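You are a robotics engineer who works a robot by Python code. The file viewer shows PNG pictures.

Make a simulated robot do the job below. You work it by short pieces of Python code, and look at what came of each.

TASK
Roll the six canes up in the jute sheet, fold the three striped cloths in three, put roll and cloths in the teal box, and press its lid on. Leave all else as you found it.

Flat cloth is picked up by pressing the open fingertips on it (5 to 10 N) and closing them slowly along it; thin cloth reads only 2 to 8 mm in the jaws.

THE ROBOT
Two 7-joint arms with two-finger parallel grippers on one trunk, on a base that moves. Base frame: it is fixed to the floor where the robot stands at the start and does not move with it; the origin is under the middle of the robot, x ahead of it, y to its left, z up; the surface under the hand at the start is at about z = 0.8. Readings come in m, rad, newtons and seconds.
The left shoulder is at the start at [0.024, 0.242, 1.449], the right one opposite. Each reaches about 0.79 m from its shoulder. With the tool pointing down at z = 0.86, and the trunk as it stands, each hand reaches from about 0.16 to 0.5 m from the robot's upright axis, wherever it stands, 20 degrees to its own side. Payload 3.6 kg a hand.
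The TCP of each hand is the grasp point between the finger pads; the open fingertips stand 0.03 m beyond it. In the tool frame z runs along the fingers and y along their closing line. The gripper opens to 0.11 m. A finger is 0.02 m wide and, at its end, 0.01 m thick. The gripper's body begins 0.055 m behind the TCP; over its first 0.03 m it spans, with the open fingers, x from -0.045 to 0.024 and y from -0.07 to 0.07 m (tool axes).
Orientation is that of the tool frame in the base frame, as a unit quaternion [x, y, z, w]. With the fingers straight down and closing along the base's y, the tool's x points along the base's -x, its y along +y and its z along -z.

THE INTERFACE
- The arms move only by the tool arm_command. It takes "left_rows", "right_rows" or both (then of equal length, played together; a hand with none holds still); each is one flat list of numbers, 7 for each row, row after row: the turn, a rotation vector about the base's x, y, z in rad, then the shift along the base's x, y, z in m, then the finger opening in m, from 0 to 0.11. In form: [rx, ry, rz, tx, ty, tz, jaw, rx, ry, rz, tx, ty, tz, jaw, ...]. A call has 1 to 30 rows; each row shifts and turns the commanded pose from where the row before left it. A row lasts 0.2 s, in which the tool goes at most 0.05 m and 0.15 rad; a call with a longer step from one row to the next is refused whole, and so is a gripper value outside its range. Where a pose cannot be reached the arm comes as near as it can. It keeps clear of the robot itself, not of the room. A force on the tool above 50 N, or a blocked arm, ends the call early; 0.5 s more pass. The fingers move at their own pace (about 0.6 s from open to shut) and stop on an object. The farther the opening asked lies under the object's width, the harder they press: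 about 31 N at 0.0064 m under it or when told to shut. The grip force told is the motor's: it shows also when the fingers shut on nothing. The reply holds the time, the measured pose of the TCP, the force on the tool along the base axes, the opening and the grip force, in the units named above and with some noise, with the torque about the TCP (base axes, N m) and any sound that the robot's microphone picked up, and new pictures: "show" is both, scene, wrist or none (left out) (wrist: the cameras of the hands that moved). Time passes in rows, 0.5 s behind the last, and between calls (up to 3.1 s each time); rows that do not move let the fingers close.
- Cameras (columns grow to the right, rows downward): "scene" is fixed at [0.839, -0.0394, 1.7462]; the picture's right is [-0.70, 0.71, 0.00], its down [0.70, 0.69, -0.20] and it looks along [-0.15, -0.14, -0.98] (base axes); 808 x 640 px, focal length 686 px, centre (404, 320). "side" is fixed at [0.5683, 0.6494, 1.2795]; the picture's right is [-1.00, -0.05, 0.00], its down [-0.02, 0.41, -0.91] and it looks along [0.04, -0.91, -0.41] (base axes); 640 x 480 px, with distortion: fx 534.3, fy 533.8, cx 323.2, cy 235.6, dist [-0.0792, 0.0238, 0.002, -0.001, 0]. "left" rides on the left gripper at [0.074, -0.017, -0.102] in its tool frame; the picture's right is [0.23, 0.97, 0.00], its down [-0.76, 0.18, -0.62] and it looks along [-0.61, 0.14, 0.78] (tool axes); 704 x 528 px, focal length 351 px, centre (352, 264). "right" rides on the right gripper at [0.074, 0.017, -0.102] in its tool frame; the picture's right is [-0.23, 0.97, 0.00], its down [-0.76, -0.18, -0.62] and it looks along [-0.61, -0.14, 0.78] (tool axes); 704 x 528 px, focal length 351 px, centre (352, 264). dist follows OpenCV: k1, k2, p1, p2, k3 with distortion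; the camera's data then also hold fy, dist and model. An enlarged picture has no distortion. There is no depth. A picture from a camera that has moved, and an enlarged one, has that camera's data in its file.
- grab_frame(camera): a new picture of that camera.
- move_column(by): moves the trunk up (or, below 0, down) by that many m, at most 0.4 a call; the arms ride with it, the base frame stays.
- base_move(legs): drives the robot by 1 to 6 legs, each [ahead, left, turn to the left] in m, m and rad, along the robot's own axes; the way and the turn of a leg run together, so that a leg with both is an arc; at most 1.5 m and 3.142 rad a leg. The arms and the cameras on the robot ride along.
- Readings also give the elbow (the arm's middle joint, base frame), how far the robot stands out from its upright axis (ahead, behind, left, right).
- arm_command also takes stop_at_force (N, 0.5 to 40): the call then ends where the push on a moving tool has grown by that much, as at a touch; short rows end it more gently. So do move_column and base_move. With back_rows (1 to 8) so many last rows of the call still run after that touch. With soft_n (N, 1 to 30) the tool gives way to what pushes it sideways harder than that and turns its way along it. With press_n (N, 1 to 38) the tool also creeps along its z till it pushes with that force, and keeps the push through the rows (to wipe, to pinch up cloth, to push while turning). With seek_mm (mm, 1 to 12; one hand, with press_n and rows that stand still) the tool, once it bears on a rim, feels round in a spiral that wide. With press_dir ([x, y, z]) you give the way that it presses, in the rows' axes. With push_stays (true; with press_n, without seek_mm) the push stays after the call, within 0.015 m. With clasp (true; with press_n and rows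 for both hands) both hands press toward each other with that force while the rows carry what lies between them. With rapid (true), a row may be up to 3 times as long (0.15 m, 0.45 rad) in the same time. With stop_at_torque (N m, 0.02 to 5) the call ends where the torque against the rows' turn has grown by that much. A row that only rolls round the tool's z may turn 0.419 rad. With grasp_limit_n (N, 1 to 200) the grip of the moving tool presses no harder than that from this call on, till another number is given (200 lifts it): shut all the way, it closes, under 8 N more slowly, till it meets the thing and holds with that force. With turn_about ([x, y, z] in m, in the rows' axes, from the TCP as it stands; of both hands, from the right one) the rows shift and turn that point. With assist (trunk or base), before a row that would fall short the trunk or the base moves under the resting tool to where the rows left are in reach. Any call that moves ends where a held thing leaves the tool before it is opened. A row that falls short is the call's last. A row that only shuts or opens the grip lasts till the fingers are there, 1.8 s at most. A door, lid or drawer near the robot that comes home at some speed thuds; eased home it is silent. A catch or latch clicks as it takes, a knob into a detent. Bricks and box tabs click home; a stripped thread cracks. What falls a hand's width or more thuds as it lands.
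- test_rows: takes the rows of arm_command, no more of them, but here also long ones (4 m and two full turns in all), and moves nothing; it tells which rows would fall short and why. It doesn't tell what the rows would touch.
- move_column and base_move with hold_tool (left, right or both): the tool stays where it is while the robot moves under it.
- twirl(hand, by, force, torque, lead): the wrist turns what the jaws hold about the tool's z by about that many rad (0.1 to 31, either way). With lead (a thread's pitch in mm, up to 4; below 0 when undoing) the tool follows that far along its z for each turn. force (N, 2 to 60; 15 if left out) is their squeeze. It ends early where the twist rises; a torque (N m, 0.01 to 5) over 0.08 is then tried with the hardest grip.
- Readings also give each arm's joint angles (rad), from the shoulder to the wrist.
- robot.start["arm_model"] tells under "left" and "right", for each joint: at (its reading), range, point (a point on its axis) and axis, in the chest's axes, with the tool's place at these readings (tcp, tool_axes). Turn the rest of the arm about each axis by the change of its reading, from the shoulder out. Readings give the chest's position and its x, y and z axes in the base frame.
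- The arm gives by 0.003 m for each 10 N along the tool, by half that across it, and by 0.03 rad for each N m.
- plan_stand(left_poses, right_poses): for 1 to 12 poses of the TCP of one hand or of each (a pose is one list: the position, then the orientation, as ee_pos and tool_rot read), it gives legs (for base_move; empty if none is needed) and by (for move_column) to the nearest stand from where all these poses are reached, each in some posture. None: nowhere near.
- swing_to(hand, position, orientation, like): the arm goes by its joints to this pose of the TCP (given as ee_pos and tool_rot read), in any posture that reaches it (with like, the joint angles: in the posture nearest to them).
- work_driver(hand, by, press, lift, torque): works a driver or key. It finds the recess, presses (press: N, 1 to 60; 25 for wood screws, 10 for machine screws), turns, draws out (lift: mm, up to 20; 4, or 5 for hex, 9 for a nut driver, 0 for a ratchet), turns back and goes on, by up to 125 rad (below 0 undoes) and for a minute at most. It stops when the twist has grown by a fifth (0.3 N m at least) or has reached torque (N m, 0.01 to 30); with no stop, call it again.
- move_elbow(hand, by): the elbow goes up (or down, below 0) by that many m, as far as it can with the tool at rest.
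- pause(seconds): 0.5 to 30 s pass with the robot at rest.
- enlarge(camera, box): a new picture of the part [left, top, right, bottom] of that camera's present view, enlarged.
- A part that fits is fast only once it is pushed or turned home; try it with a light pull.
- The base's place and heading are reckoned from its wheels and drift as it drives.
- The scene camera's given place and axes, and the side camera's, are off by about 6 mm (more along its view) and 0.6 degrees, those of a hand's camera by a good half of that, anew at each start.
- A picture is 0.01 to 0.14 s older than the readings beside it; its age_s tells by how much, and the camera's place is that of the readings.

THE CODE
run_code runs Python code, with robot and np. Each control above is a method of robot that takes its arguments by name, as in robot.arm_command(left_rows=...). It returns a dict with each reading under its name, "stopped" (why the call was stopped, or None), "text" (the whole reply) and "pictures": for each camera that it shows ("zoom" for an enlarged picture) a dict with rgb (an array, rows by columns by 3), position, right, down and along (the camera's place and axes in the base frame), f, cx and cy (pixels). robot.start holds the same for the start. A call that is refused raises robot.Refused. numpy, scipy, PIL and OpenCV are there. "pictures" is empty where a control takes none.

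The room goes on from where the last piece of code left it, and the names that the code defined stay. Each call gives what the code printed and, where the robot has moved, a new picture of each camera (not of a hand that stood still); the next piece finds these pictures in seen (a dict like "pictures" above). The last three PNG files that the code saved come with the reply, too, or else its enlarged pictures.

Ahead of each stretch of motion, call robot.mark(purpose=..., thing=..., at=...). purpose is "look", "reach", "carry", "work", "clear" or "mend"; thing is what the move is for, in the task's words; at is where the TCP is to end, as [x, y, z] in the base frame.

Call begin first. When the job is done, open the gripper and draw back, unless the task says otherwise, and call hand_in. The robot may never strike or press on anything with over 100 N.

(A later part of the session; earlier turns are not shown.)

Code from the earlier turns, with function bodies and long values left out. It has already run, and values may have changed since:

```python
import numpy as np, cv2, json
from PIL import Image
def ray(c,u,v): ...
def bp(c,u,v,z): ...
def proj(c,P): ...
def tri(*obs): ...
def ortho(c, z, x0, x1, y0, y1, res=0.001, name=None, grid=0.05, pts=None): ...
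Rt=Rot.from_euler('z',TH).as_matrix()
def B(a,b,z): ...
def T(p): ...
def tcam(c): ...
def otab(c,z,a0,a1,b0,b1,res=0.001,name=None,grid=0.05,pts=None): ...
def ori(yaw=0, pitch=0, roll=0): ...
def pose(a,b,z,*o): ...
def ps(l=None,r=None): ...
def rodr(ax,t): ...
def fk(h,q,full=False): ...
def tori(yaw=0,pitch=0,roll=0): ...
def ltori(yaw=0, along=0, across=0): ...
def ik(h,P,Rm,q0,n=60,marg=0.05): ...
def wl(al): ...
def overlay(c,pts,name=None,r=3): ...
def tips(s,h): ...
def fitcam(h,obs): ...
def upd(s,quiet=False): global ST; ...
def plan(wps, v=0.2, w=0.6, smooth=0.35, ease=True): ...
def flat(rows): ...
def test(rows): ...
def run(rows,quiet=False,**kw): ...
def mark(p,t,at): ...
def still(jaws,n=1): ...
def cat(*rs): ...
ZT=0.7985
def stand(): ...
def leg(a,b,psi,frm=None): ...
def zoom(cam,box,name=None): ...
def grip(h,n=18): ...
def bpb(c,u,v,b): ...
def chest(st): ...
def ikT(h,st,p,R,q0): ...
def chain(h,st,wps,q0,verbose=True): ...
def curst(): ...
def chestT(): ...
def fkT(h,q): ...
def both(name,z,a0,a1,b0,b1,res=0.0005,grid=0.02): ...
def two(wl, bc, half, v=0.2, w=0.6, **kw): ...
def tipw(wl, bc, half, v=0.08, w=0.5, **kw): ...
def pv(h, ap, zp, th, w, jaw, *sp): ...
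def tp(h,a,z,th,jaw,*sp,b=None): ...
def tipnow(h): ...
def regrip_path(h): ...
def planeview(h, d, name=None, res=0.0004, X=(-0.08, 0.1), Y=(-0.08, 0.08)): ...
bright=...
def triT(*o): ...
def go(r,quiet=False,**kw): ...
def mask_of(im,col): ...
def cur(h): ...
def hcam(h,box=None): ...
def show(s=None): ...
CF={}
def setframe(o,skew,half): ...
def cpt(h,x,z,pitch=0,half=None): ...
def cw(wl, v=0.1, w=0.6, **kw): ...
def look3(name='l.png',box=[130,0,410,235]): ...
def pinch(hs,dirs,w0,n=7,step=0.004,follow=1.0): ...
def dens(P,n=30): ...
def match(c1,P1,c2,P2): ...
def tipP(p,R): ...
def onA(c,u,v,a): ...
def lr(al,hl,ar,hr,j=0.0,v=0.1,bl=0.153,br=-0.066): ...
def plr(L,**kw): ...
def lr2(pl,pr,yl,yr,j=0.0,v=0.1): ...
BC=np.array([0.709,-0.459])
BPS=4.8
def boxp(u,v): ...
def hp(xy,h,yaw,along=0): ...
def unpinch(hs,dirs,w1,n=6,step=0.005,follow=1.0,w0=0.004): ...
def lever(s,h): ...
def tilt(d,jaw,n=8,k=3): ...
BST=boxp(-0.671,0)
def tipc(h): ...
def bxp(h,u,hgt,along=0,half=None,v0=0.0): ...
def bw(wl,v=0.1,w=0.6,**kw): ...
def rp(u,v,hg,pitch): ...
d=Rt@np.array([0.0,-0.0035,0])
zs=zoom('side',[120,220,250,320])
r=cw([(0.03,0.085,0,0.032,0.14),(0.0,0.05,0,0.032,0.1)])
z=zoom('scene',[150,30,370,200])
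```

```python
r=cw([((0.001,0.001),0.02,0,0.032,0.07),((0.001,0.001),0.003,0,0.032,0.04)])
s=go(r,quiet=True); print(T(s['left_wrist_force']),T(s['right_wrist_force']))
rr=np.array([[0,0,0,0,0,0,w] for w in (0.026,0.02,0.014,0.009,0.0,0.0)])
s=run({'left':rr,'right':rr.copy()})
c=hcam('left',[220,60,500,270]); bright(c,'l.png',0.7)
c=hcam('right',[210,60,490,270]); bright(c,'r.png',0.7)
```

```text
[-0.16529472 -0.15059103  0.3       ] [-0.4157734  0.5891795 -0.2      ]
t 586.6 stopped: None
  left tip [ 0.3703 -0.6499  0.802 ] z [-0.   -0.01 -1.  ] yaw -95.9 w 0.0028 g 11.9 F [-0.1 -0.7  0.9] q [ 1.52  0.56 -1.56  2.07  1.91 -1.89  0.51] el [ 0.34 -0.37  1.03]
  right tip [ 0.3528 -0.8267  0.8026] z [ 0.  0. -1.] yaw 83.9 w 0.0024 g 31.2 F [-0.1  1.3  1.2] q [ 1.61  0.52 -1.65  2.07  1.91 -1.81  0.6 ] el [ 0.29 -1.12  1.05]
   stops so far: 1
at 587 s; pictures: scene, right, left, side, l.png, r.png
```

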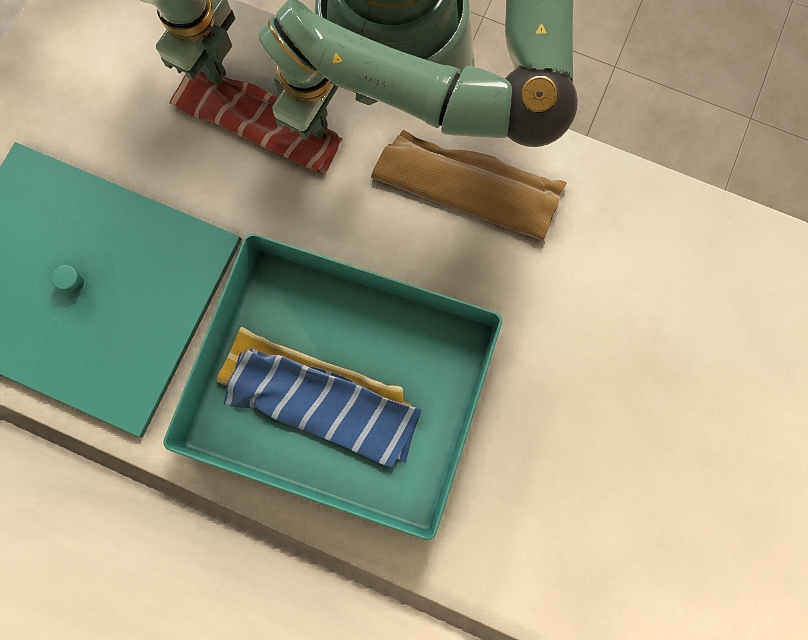

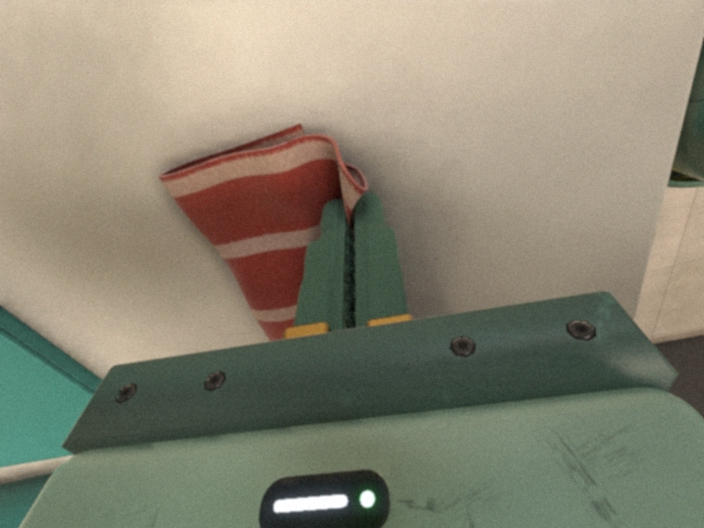

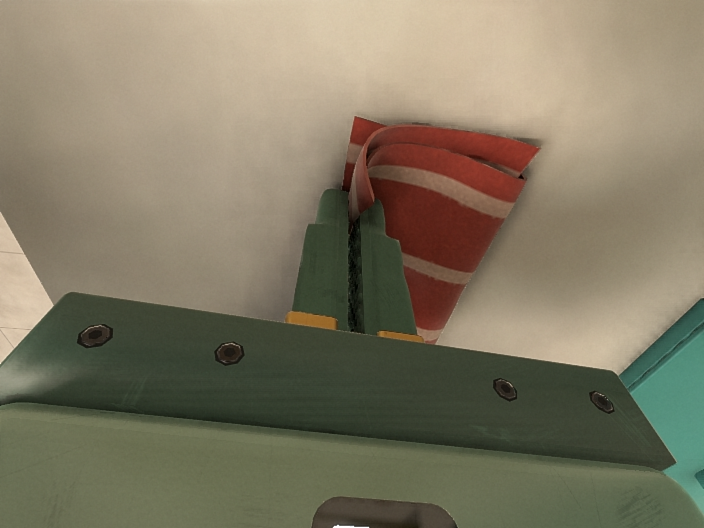

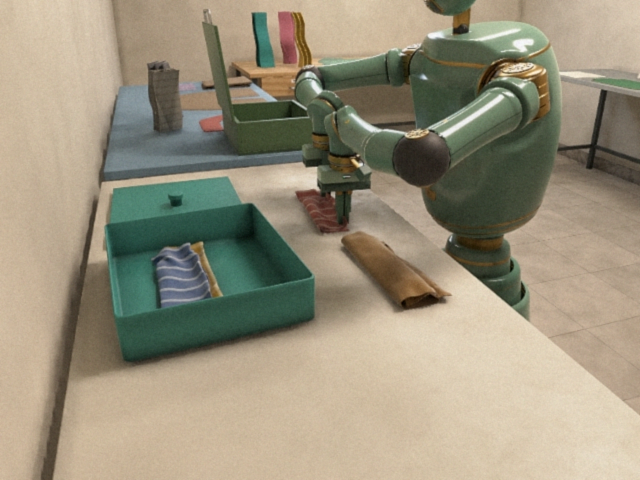

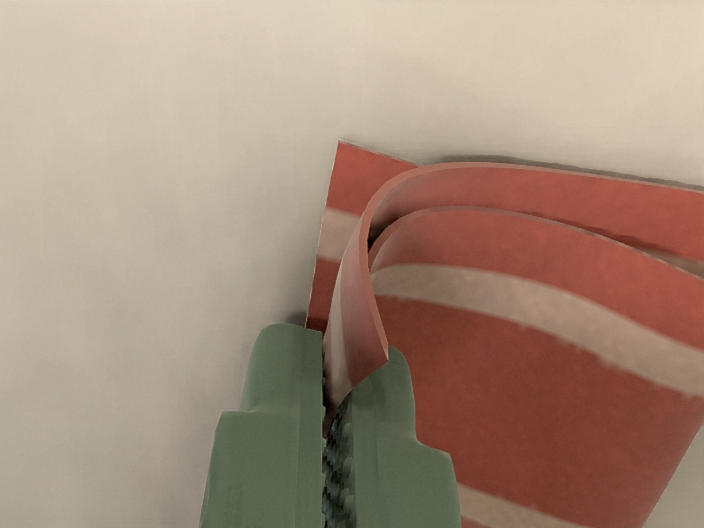

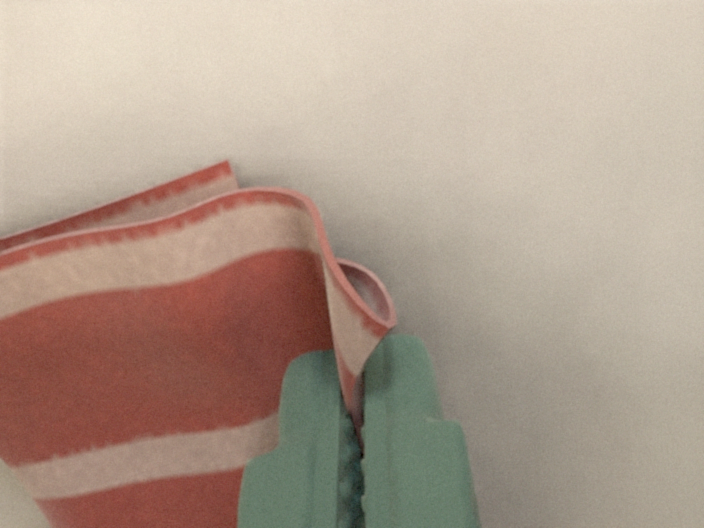

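```python
mark('carry','red striped cloth',[0.57,-0.48,ZT+0.285])
setframe((0.3615,-0.738),-5.6,0.089)
r=cw([(0.0,0.02,0,0.0,0.05),(0.04,0.10,0,0.0,0.1),(0.11,0.255,0,0.0,0.15)])
s=go(r)
zs=zoom('side',[200,90,400,240],'zs0.png')
s=upd(robot.base_move(legs=[leg(BST[0]+0.002,BST[1]-0.012,BPS)]))
print(stand())
z=zoom('scene',[200,130,520,400],'z.png')
zs=zoom('side',[170,90,390,260],'zs.png')
```

```text
t 589.9 stopped: None
  left tip [ 0.4796 -0.6601  1.0525] z [ 0.    0.01 -1.  ] yaw -95.8 w 0.0028 g 11.2 F [-0.2 -0.2  0.4] q [ 2.11  0.4  -1.49  1.5   2.66 -2.25  0.35] el [ 0.35 -0.42  1.2 ]
  right tip [ 0.4621 -0.8368  1.0521] z [ 0.  0. -1.] yaw 84.3 w 0.0024 g 31.1 F [-0.7  0.7 -0.5] q [ 2.17  0.39 -1.56  1.51  2.66 -2.17  0.37] el [ 0.3  -1.09  1.22]
   stops so far: 1
t 592.7 stopped: None
  left tip [ 0.5563 -0.3886  1.0525] z [-0.  0. -1.] yaw -86.5 w 0.0028 g 11.6 F [-0.2 -0.2  0.4] q [ 2.11  0.4  -1.49  1.5   2.66 -2.25  0.35] el [ 0.39 -0.17  1.2 ]
  right tip [ 0.5674 -0.5665  1.0521] z [ 0.  0. -1.] yaw 93.6 w 0.0024 g 31.3 F [-0.6  0.7 -0.4] q [ 2.17  0.39 -1.56  1.51  2.66 -2.17  0.37] el [ 0.44 -0.84  1.22]
   stops so far: 1
[ 0.04120322 -0.53232834  4.96957968]
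at 593 s; pictures: scene, right, left, side, zs0.png, z.png, zs.png
```

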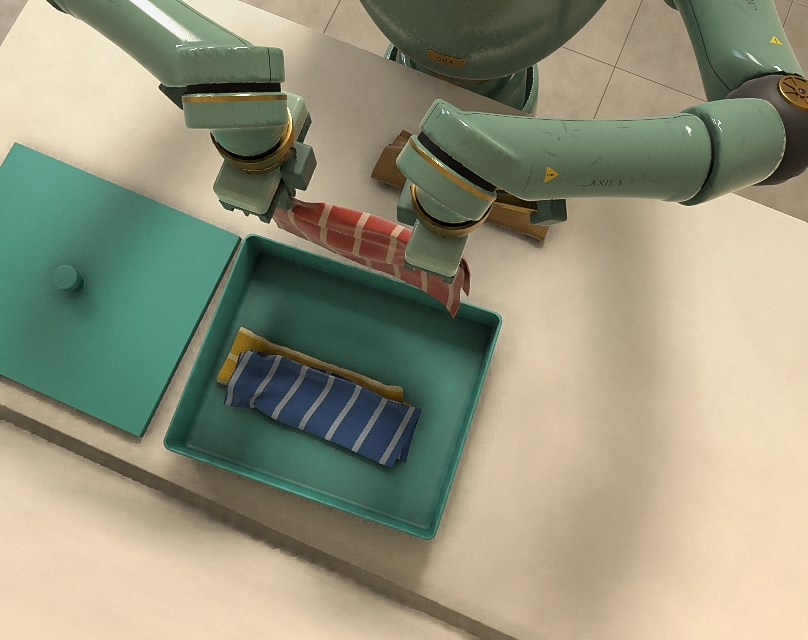

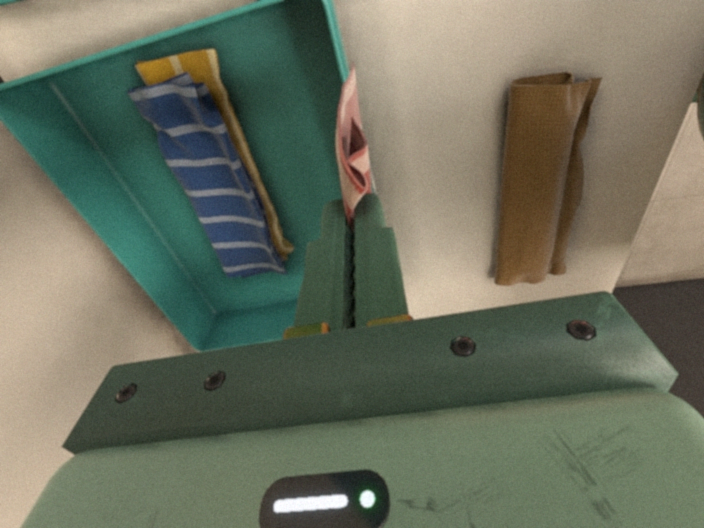

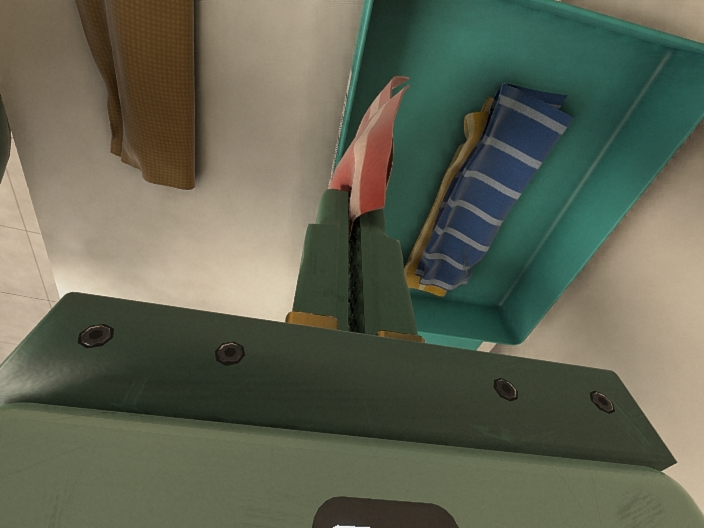

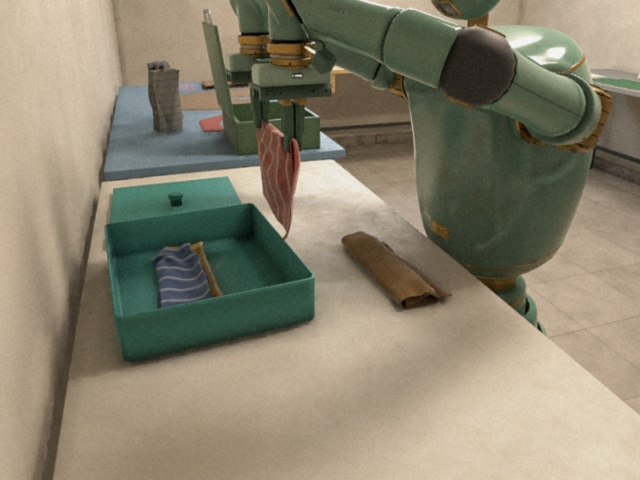

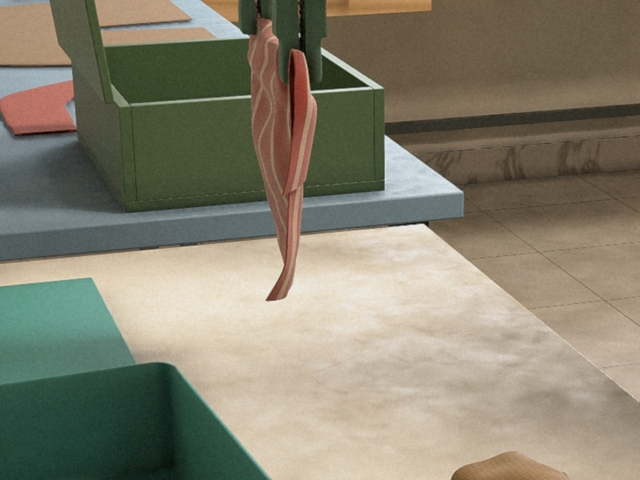

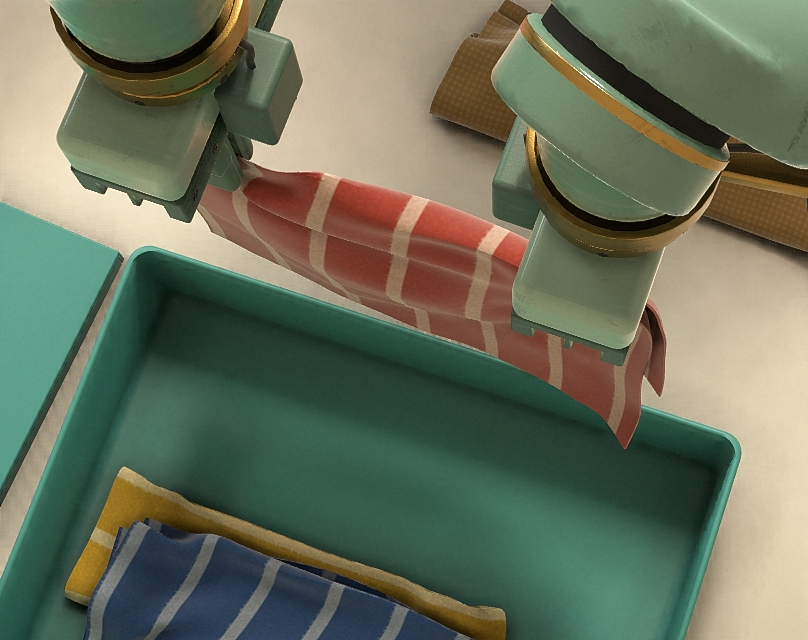

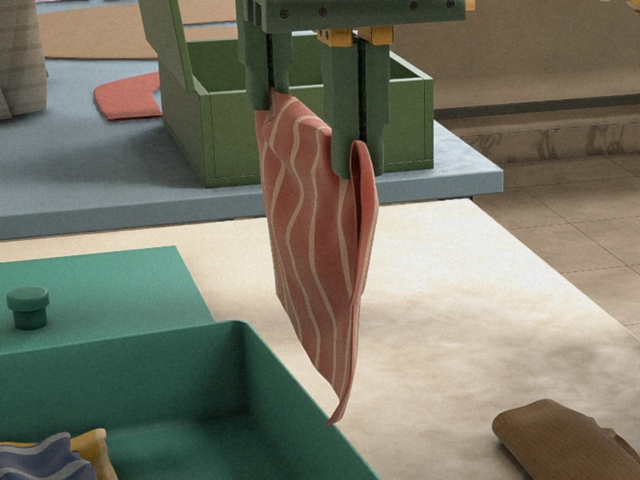

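```python
print(CF); print(stand()); print(tipc('left'),tipc('right'))
z=zoom('scene',[150,130,520,520],'z.png'); zs=zoom('side',[100,90,390,330],'zs.png')
```

```text
{'o': array([ 0.3615, -0.738 ]), 'skew': -5.6, 'half': 0.089, 'd': array([ 0.9952274, -0.0975829]), 'n': array([0.0975829, 0.9952274])}
[ 0.04120322 -0.53232834  4.96957968]
[ 0.55633939 -0.3885682   1.0525003 ] [ 0.56742982 -0.56651272  1.05210024]
at 593 s; pictures: z.png, zs.png
```

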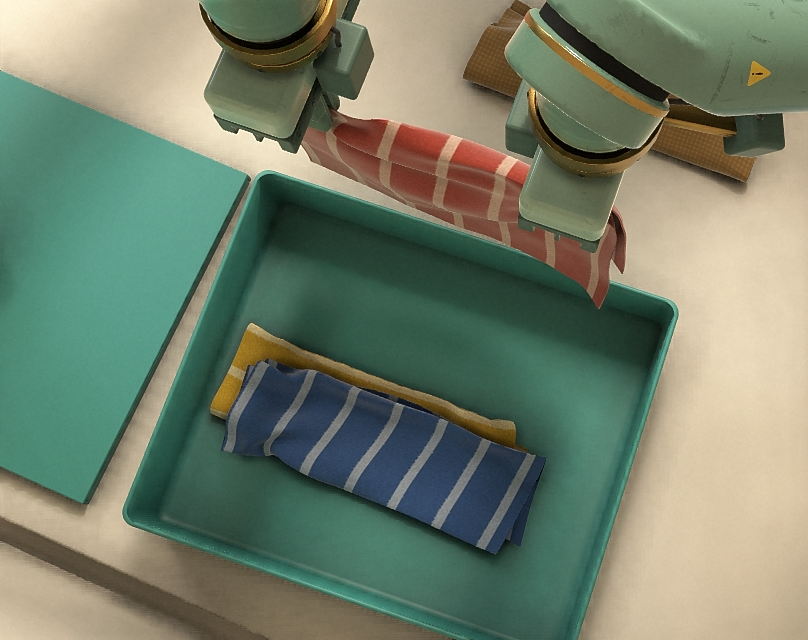

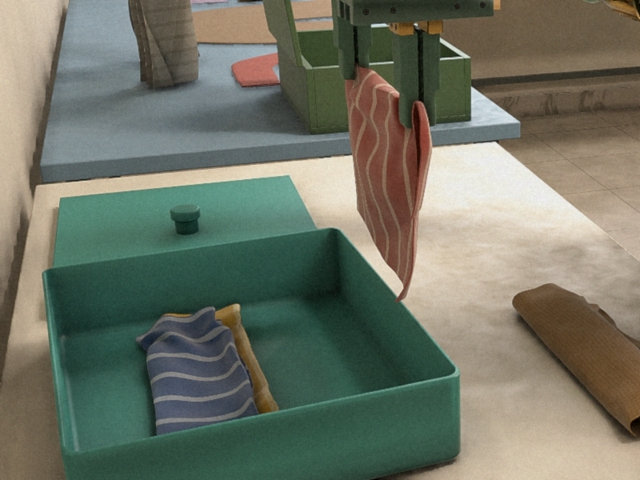

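```python
setframe(boxp(0,-0.012),BPS,0.089)
print(cpt('left',-0.14,0.25)[0],cpt('right',-0.14,0.25)[0])
r_all=cw([(-0.07,0.25,0,0.0),(-0.02,0.225,0,0.0),(-0.010,0.192,1,0.0),(0.023,0.175,7,0.0),(0.063,0.148,17,0.0),(0.10,0.108,27,0.0)])
print(len(r_all['left']),test(r_all))
mark('carry','red striped cloth',cpt('left',0.01,0.04)[0])
s=go(cw([(-0.07,0.25,0,0.0),(-0.02,0.226,0,0.0,0.08),(-0.012,0.198,1,0.0,0.06)],v=0.1))
z=zoom('scene',[190,230,470,510],'z.png'); zs=zoom('side',[110,140,290,320],'zs.png')
```

```text
[ 0.56304781 -0.39398495  1.0785    ] [ 0.57794246 -0.57136068  1.0785    ]
17 every row is in reach
t 596.3 stopped: None
  left tip [ 0.6909 -0.384   0.9962] z [ 0.02  0.   -1.  ] yaw -85.2 w 0.0028 g 11.8 F [-0.1  0.5  0.4] q [ 1.94  0.04 -1.41  0.66  2.3  -2.21 -0.17] el [ 0.42 -0.28  1.16]
  right tip [ 0.705  -0.5618  0.9969] z [ 0.02  0.   -1.  ] yaw 94.9 w 0.0024 g 30.7 F [-0.8  0.5 -0.4] q [ 1.97  0.07 -1.48  0.7   2.36 -2.19 -0.17] el [ 0.46 -0.74  1.16]
   stops so far: 1
at 597 s; pictures: scene, right, left, side, z.png, zs.png
```

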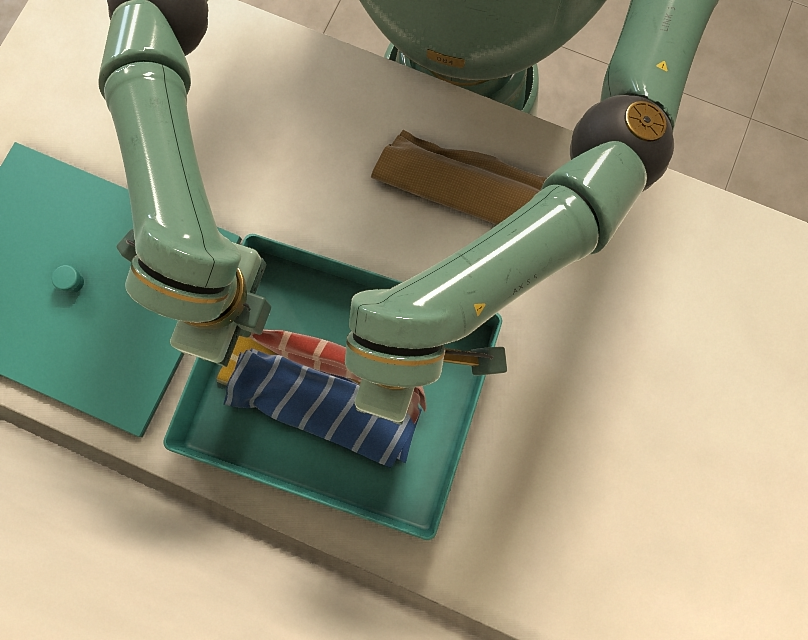

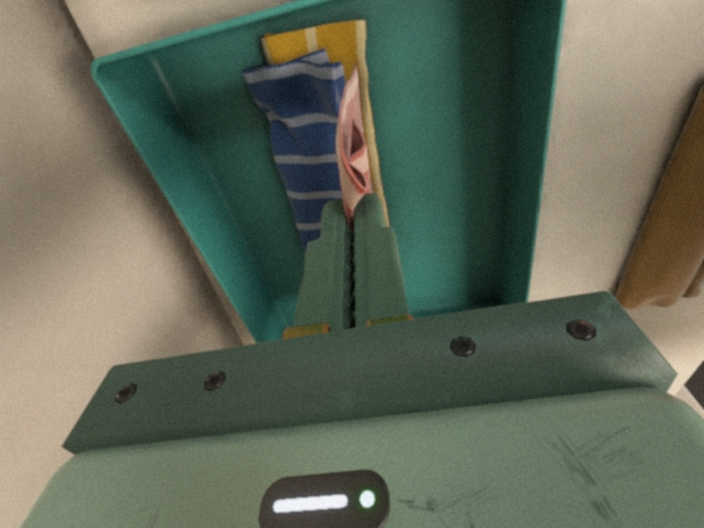

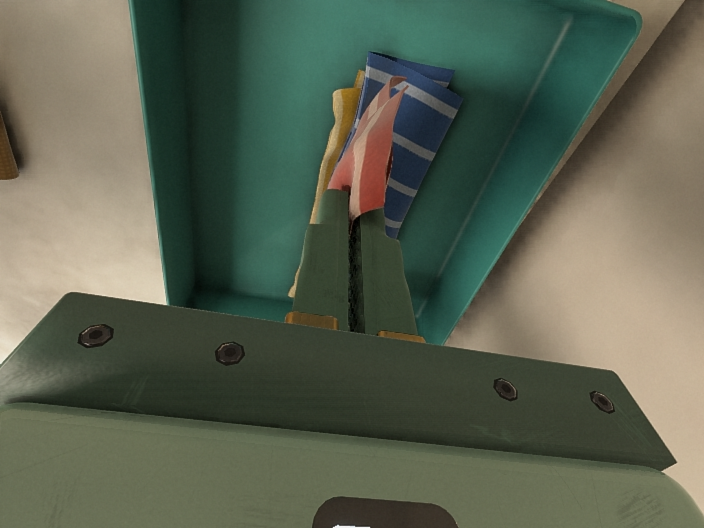

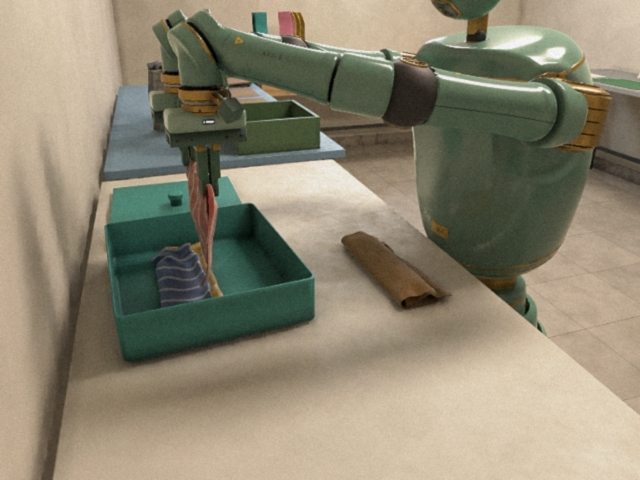

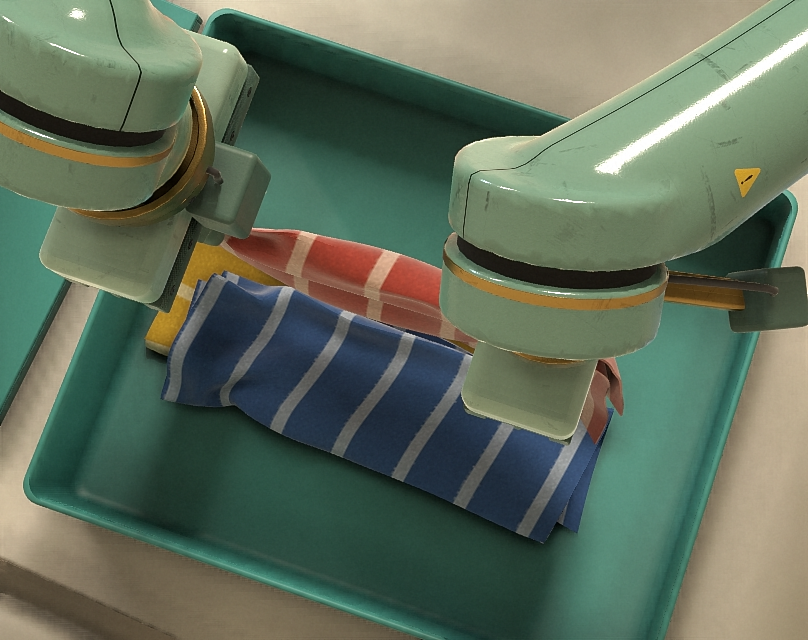

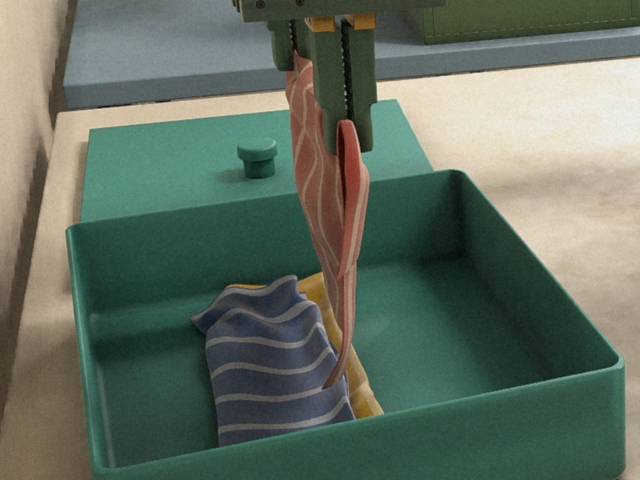

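```python
zl=zoom('left',[290,20,490,220],'zl.png'); zr=zoom('right',[240,10,440,230],'zr.png')
```

```text
at 597 s; pictures: zl.png, zr.png
```

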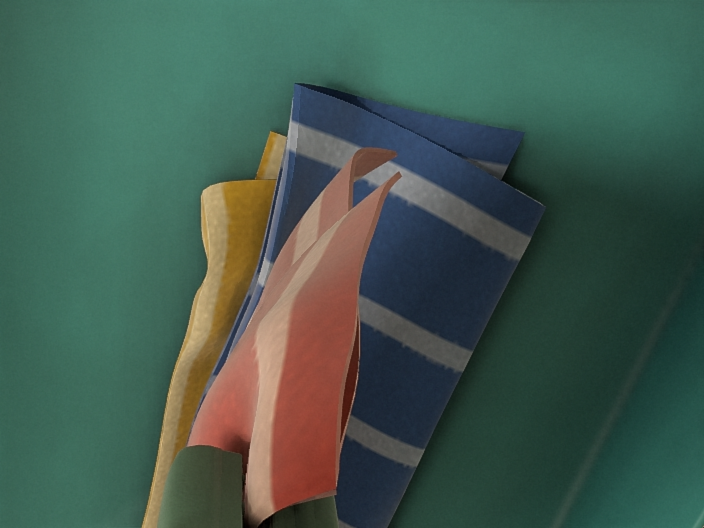

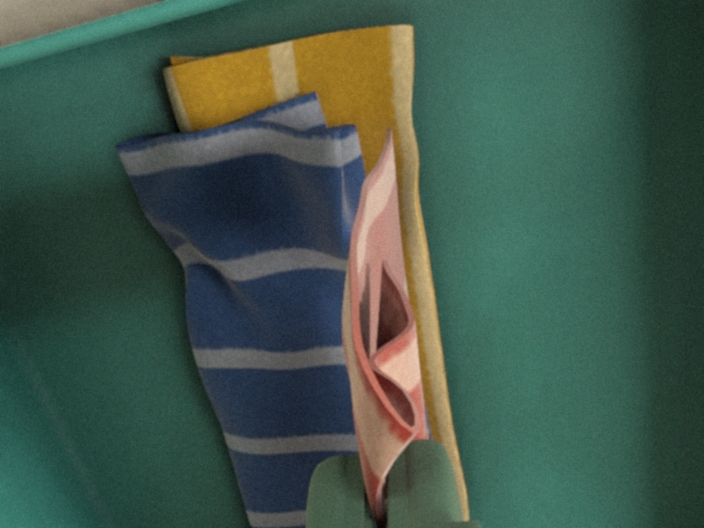

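```python
def tobox(p):
    c,s_=np.cos(np.radians(BPS)),np.sin(np.radians(BPS)); d=np.array(p[:2])-BC
    return np.round([c*d[0]+s_*d[1],-s_*d[0]+c*d[1]]+([p[2]-ZT] if len(p)>2 else []),4)
hl=hcam('left',[290,20,490,220]); hr=hcam('right',[240,10,440,230])
p,e=triT((hl,397,153),(zs,325,388)); print(tobox(p),e)
p,e=triT((hl,400,175),(zs,339,275)); print('short',tobox(p),e)
for hgt in (0.035,0.045,0.055): print(hgt,tobox(T(bp(hr,390,128,ZT+hgt))), 'blue near corner',tobox(T(bp(hr,357,127,ZT+hgt-0.01))))
p,e=triT((hl,296,85),(z,609,410)); print('blue near left',tobox(p),e)
p,e=triT((hr,357,127),(zs,296,277)); print('blue near right',tobox(p),e)
print(tobox(tipc('left')),tobox(tipc('right')))
```

```text
[0.019  0.1116 0.0683] [0.0022, 0.0022]
short [0.0056 0.1194 0.143 ] [0.0023, 0.0023]
0.035 [-0.0183 -0.1358  0.035 ] blue near corner [-0.0076 -0.1369  0.025 ]
0.045 [-0.0187 -0.1373  0.045 ] blue near corner [-0.0084 -0.1384  0.035 ]
0.055 [-0.0191 -0.1389  0.055 ] blue near corner [-0.0092 -0.1398  0.045 ]
blue near left [-0.0035  0.1132  0.0207] [0.001, 0.001]
blue near right [-0.0077 -0.1373  0.0278] [0.0001, 0.0001]
[-0.0118  0.0763  0.1977] [-0.0126 -0.1021  0.1984]
at 597 s; pictures: 758_zoom.png, 759_zoom.png
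```

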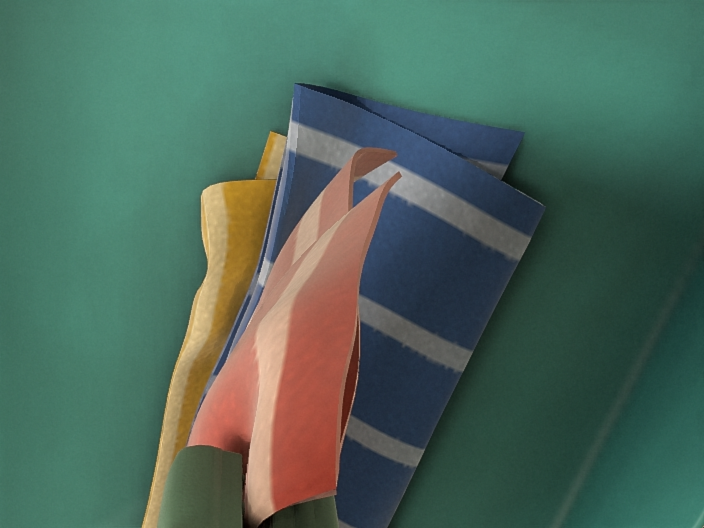

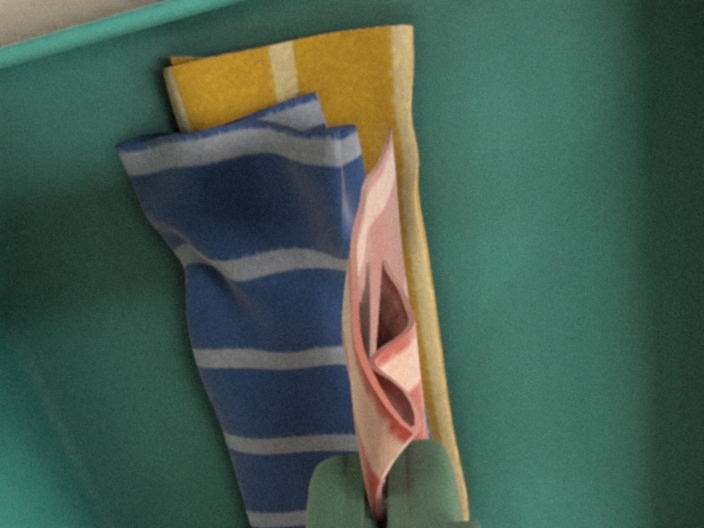

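```python
mark('work','red striped cloth',cpt('left',0.07,0.125,20)[0])
s=go(cw([(-0.05,0.18,0,0.0,0.08),(-0.055,0.153,0,0.0,0.07),(-0.01,0.145,3,0.0,0.07),(0.04,0.136,12,0.0,0.07),(0.07,0.125,20,0.0,0.06)],v=0.1))
z=zoom('scene',[190,280,470,510],'z.png'); zs=zoom('side',[120,190,260,320],'zs.png')
```

```text
t 601.3 stopped: None
  left tip [ 0.7718 -0.3754  0.9241] z [ 0.34  0.03 -0.94] yaw -85.0 w 0.0028 g 11.3 F [ 0.7 -0.2  0.7] q [ 1.78  0.05 -1.4   0.66  1.72 -1.65 -0.46] el [ 0.43 -0.28  1.11]
  right tip [ 0.7879 -0.5527  0.9236] z [ 0.34  0.03 -0.94] yaw 94.7 w 0.0024 g 30.9 F [-0.7  0.9 -0.4] q [ 1.81  0.06 -1.46  0.68  1.78 -1.63 -0.45] el [ 0.47 -0.74  1.12]
   stops so far: 1
at 601 s; pictures: scene, right, left, side, z.png, zs.png
```

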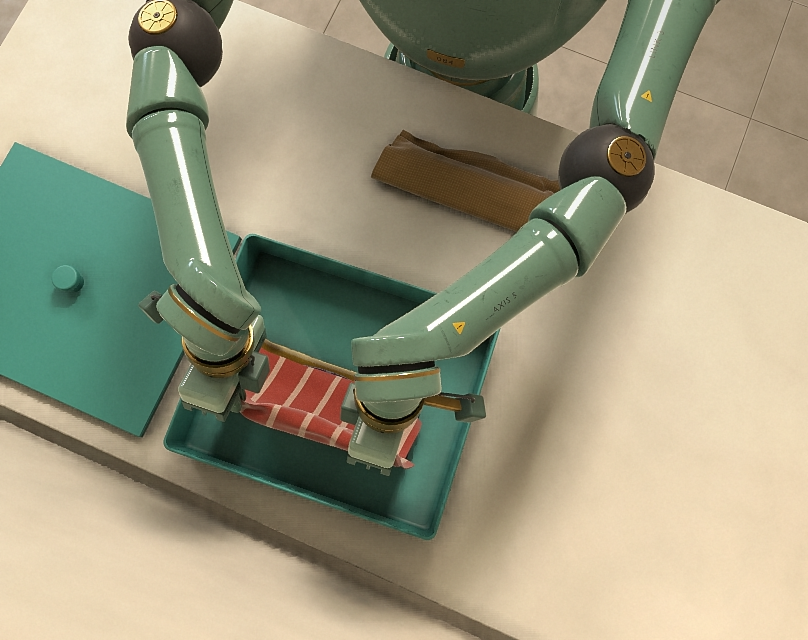

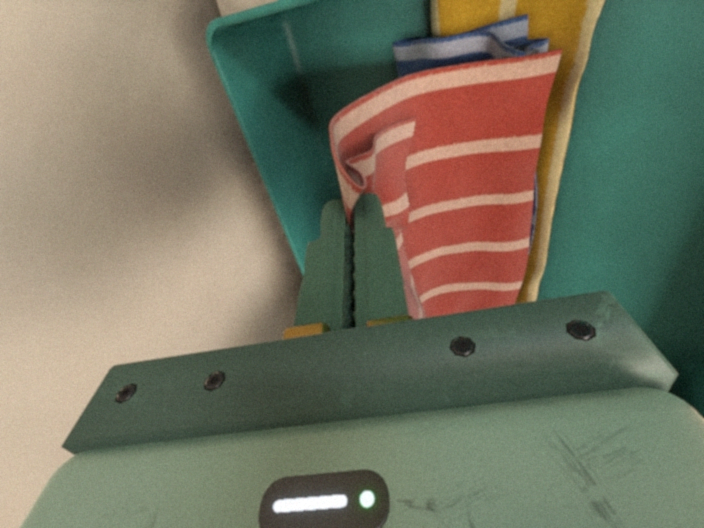

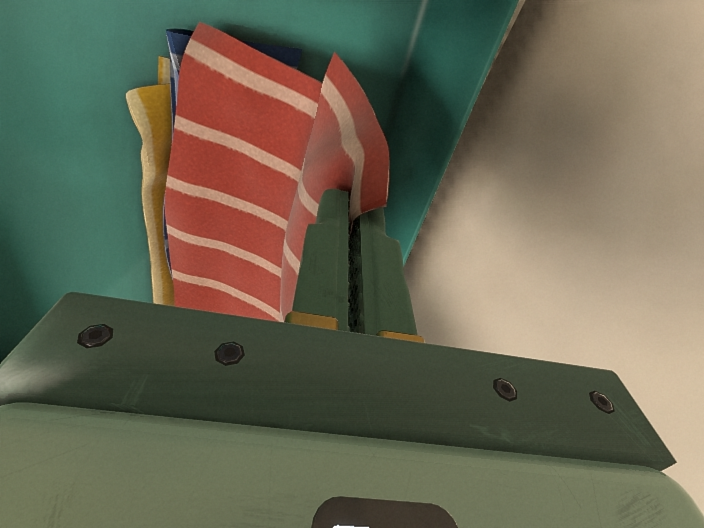

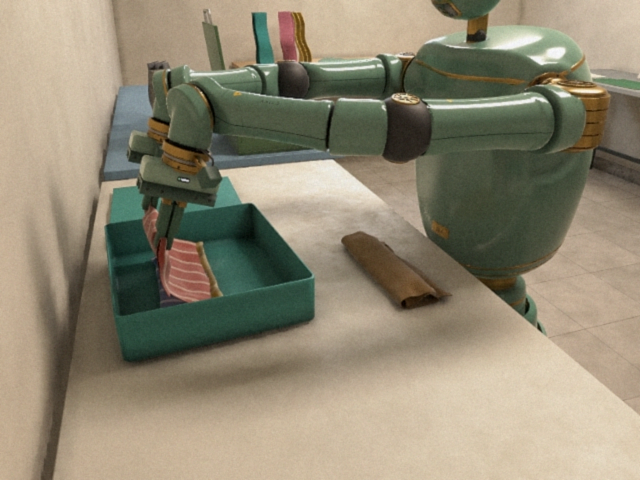

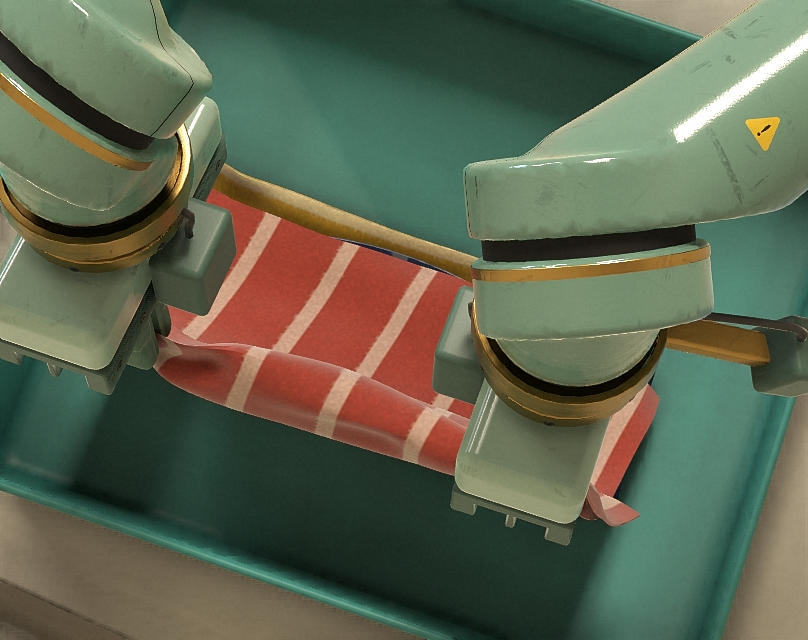

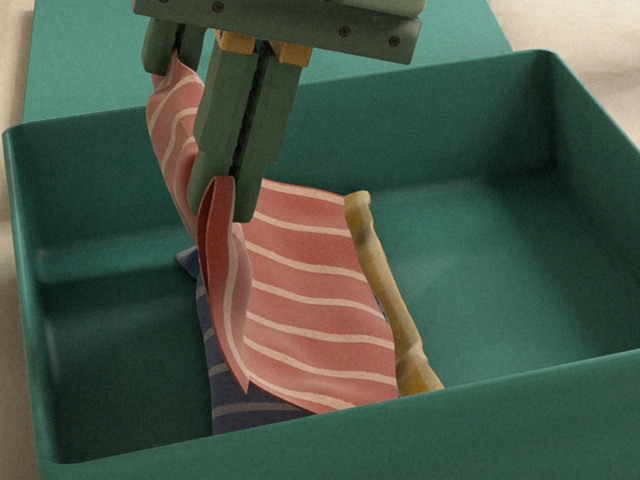

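```python
mark('work','red striped cloth',cpt('left',0.008,0.04,6)[0])
s=go(cw([(0.093,0.11,27,0.0,0.06),(0.093,0.099,27,0.0,0.05),(0.068,0.091,20,0.0,0.06),(0.046,0.077,14,0.0,0.06),(0.026,0.060,9,0.0,0.06),(0.007,0.043,6,0.0,0.05)],v=0.1))
z=zoom('scene',[190,280,470,510],'z.png'); zs=zoom('side',[120,190,260,320],'zs.png')
```

```text
t 604.6 stopped: None
  left tip [ 0.7096 -0.3817  0.8413] z [ 0.11  0.01 -0.99] yaw -85.3 w 0.0028 g 11.3 F [ 0.2 -0.2  0.9] q [ 1.66  0.11 -1.43  0.79  1.87 -1.78 -0.35] el [ 0.42 -0.26  1.07]
  right tip [ 0.724  -0.5584  0.8414] z [ 0.11  0.01 -0.99] yaw 94.8 w 0.0024 g 30.9 F [-0.5  0.8 -0.1] q [ 1.69  0.12 -1.49  0.82  1.92 -1.76 -0.32] el [ 0.47 -0.75  1.08]
   stops so far: 1
at 605 s; pictures: scene, right, left, side, z.png, zs.png
```

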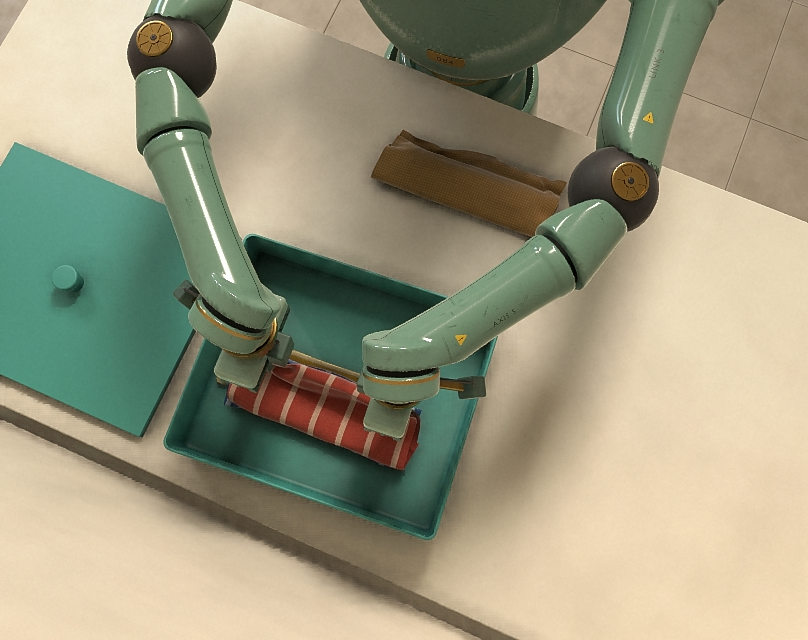

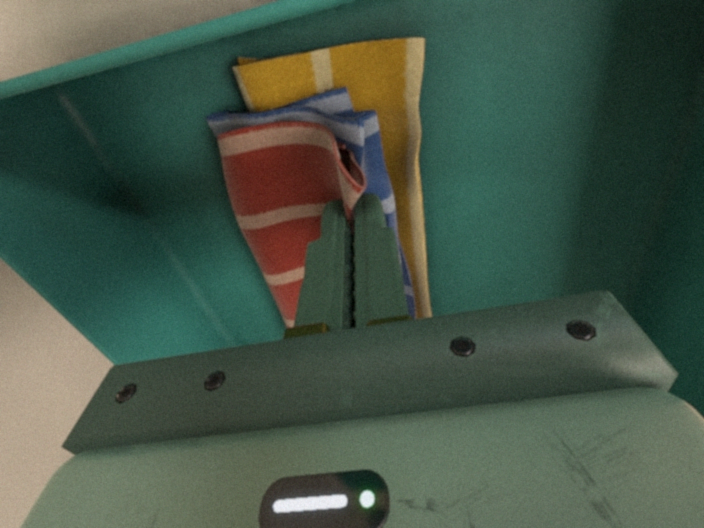

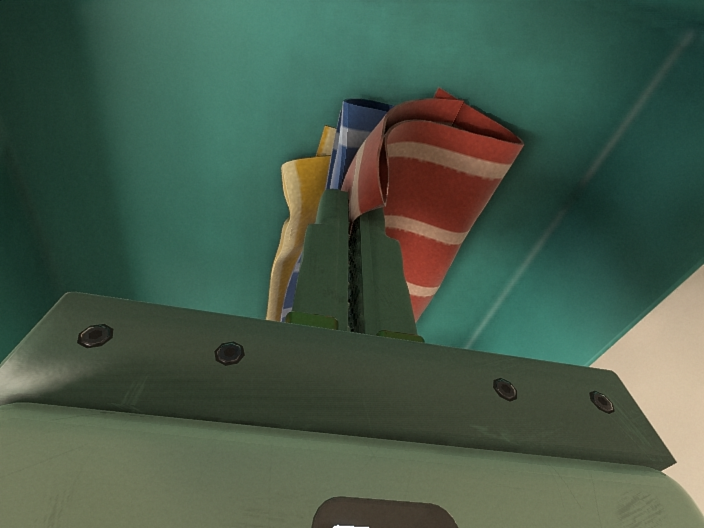

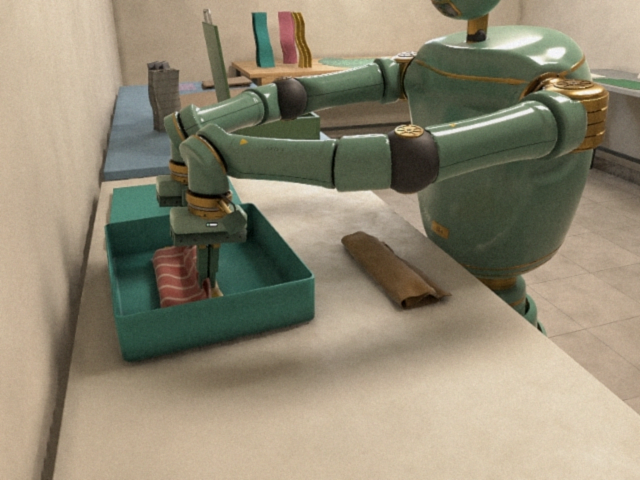

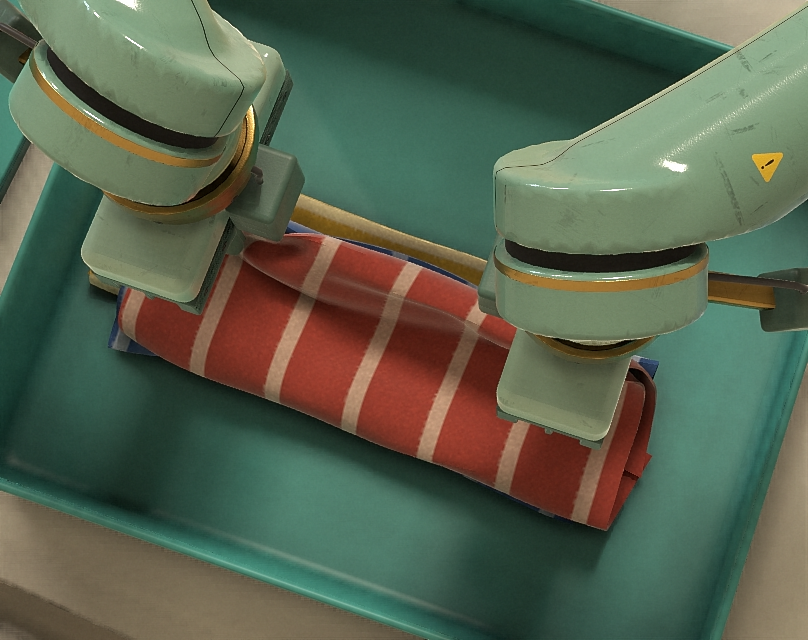

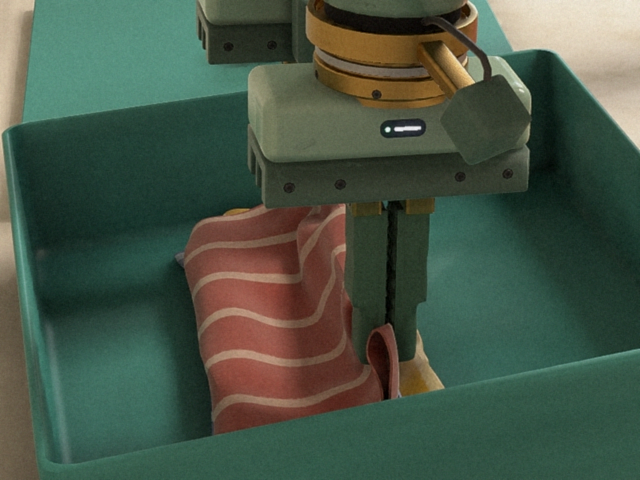

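```python
zl=zoom('left',[300,60,540,240],'zl.png'); zr=zoom('right',[190,70,430,250],'zr.png'); z2=zoom('scene',[370,395,450,475],'z2.png')
```

```text
at 605 s; pictures: zl.png, zr.png, z2.png
```

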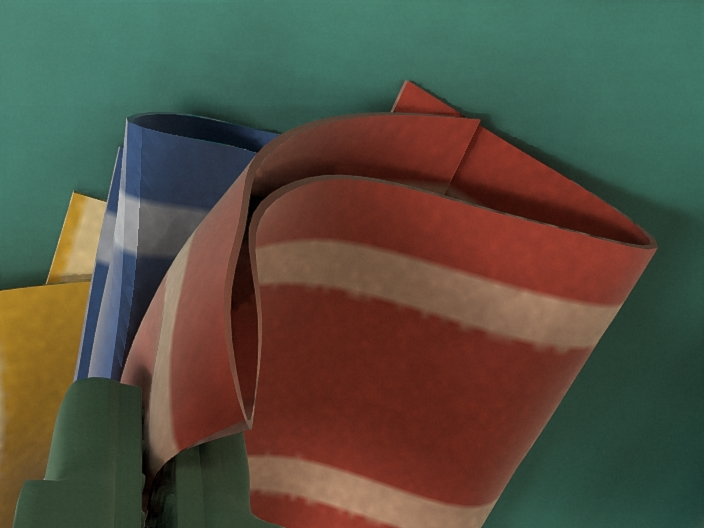

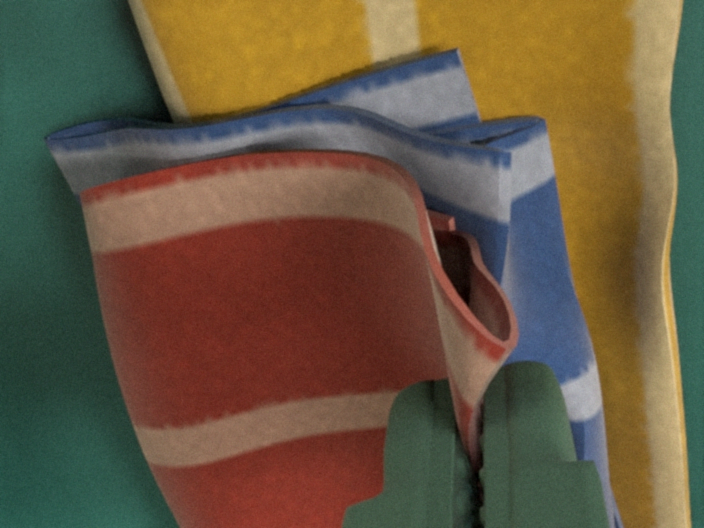

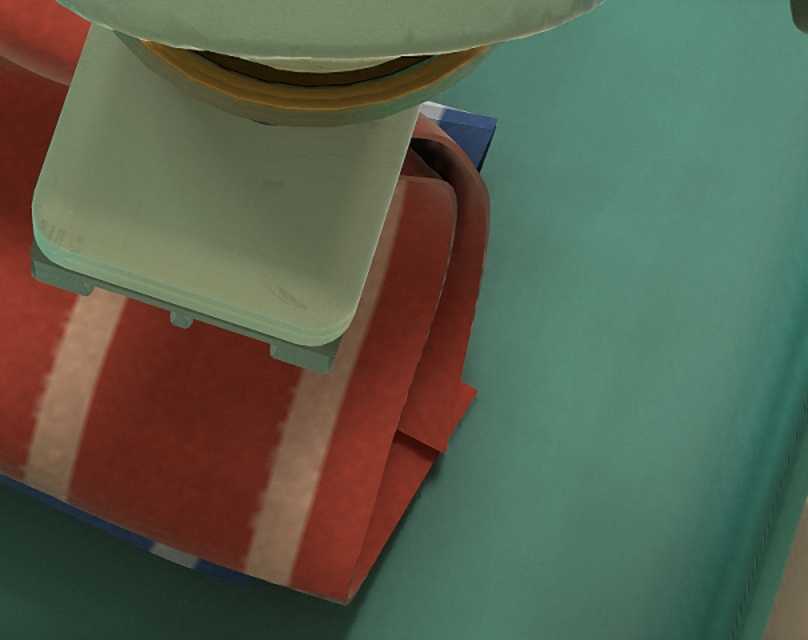

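```python
hl=hcam('left',[300,60,540,240]); hr=hcam('right',[190,70,430,250])
for n,a,b in [('bottom L',(405,82),(476,389)),('short L',(480,120),(444,453)),('fold L',(655,247),(348,603)),('blue nearL',(128,118),(496,119))]:
    p,e=triT((hl,)+a,(z2,)+b); print(n,tobox(p),e)
for n,a in [('bottom R',(453,218)),('fold R',(84,195)),('blue near R',(545,120)),('blue far R',(48,138))]:
    print(n,[tobox(T(bp(hr,*a,ZT+hg))) for hg in (0.025,0.035)])
for n,a in [('fold R',(125,330)),('fold m1',(270,400)),('fold m2',(425,460)),('fold L',(607,528))]:
    print(n,tobox(T(bp(z,*a,ZT+0.03))))
Image.fromarray(np.hstack([hl['rgb'],hr['rgb']])).resize((704,264)).save('tmp.png')
```

```text
bottom L [0.0386 0.1254 0.0098] [0.0004, 0.0004]
short L [0.0504 0.1235 0.0133] [0.0005, 0.0005]
fold L [0.0784 0.1154 0.0271] [0.0012, 0.0012]
blue nearL [-0.0033  0.1154  0.0257] [0.0008, 0.0008]
bottom R [array([ 0.0079, -0.1273,  0.025 ]), array([ 0.0058, -0.1307,  0.035 ])]
fold R [array([ 0.0625, -0.1414,  0.025 ]), array([ 0.0567, -0.1439,  0.035 ])]
blue near R [array([-0.008 , -0.1382,  0.025 ]), array([-0.009 , -0.1409,  0.035 ])]
blue far R [array([ 0.064 , -0.1501,  0.025 ]), array([ 0.058 , -0.1521,  0.035 ])]
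fold R [ 0.0636 -0.1323  0.03  ]
fold m1 [ 0.0726 -0.0547  0.03  ]
fold m2 [0.0756 0.0247 0.03  ]
fold L [0.078  0.1162 0.03  ]
at 605 s; pictures: tmp.png
```

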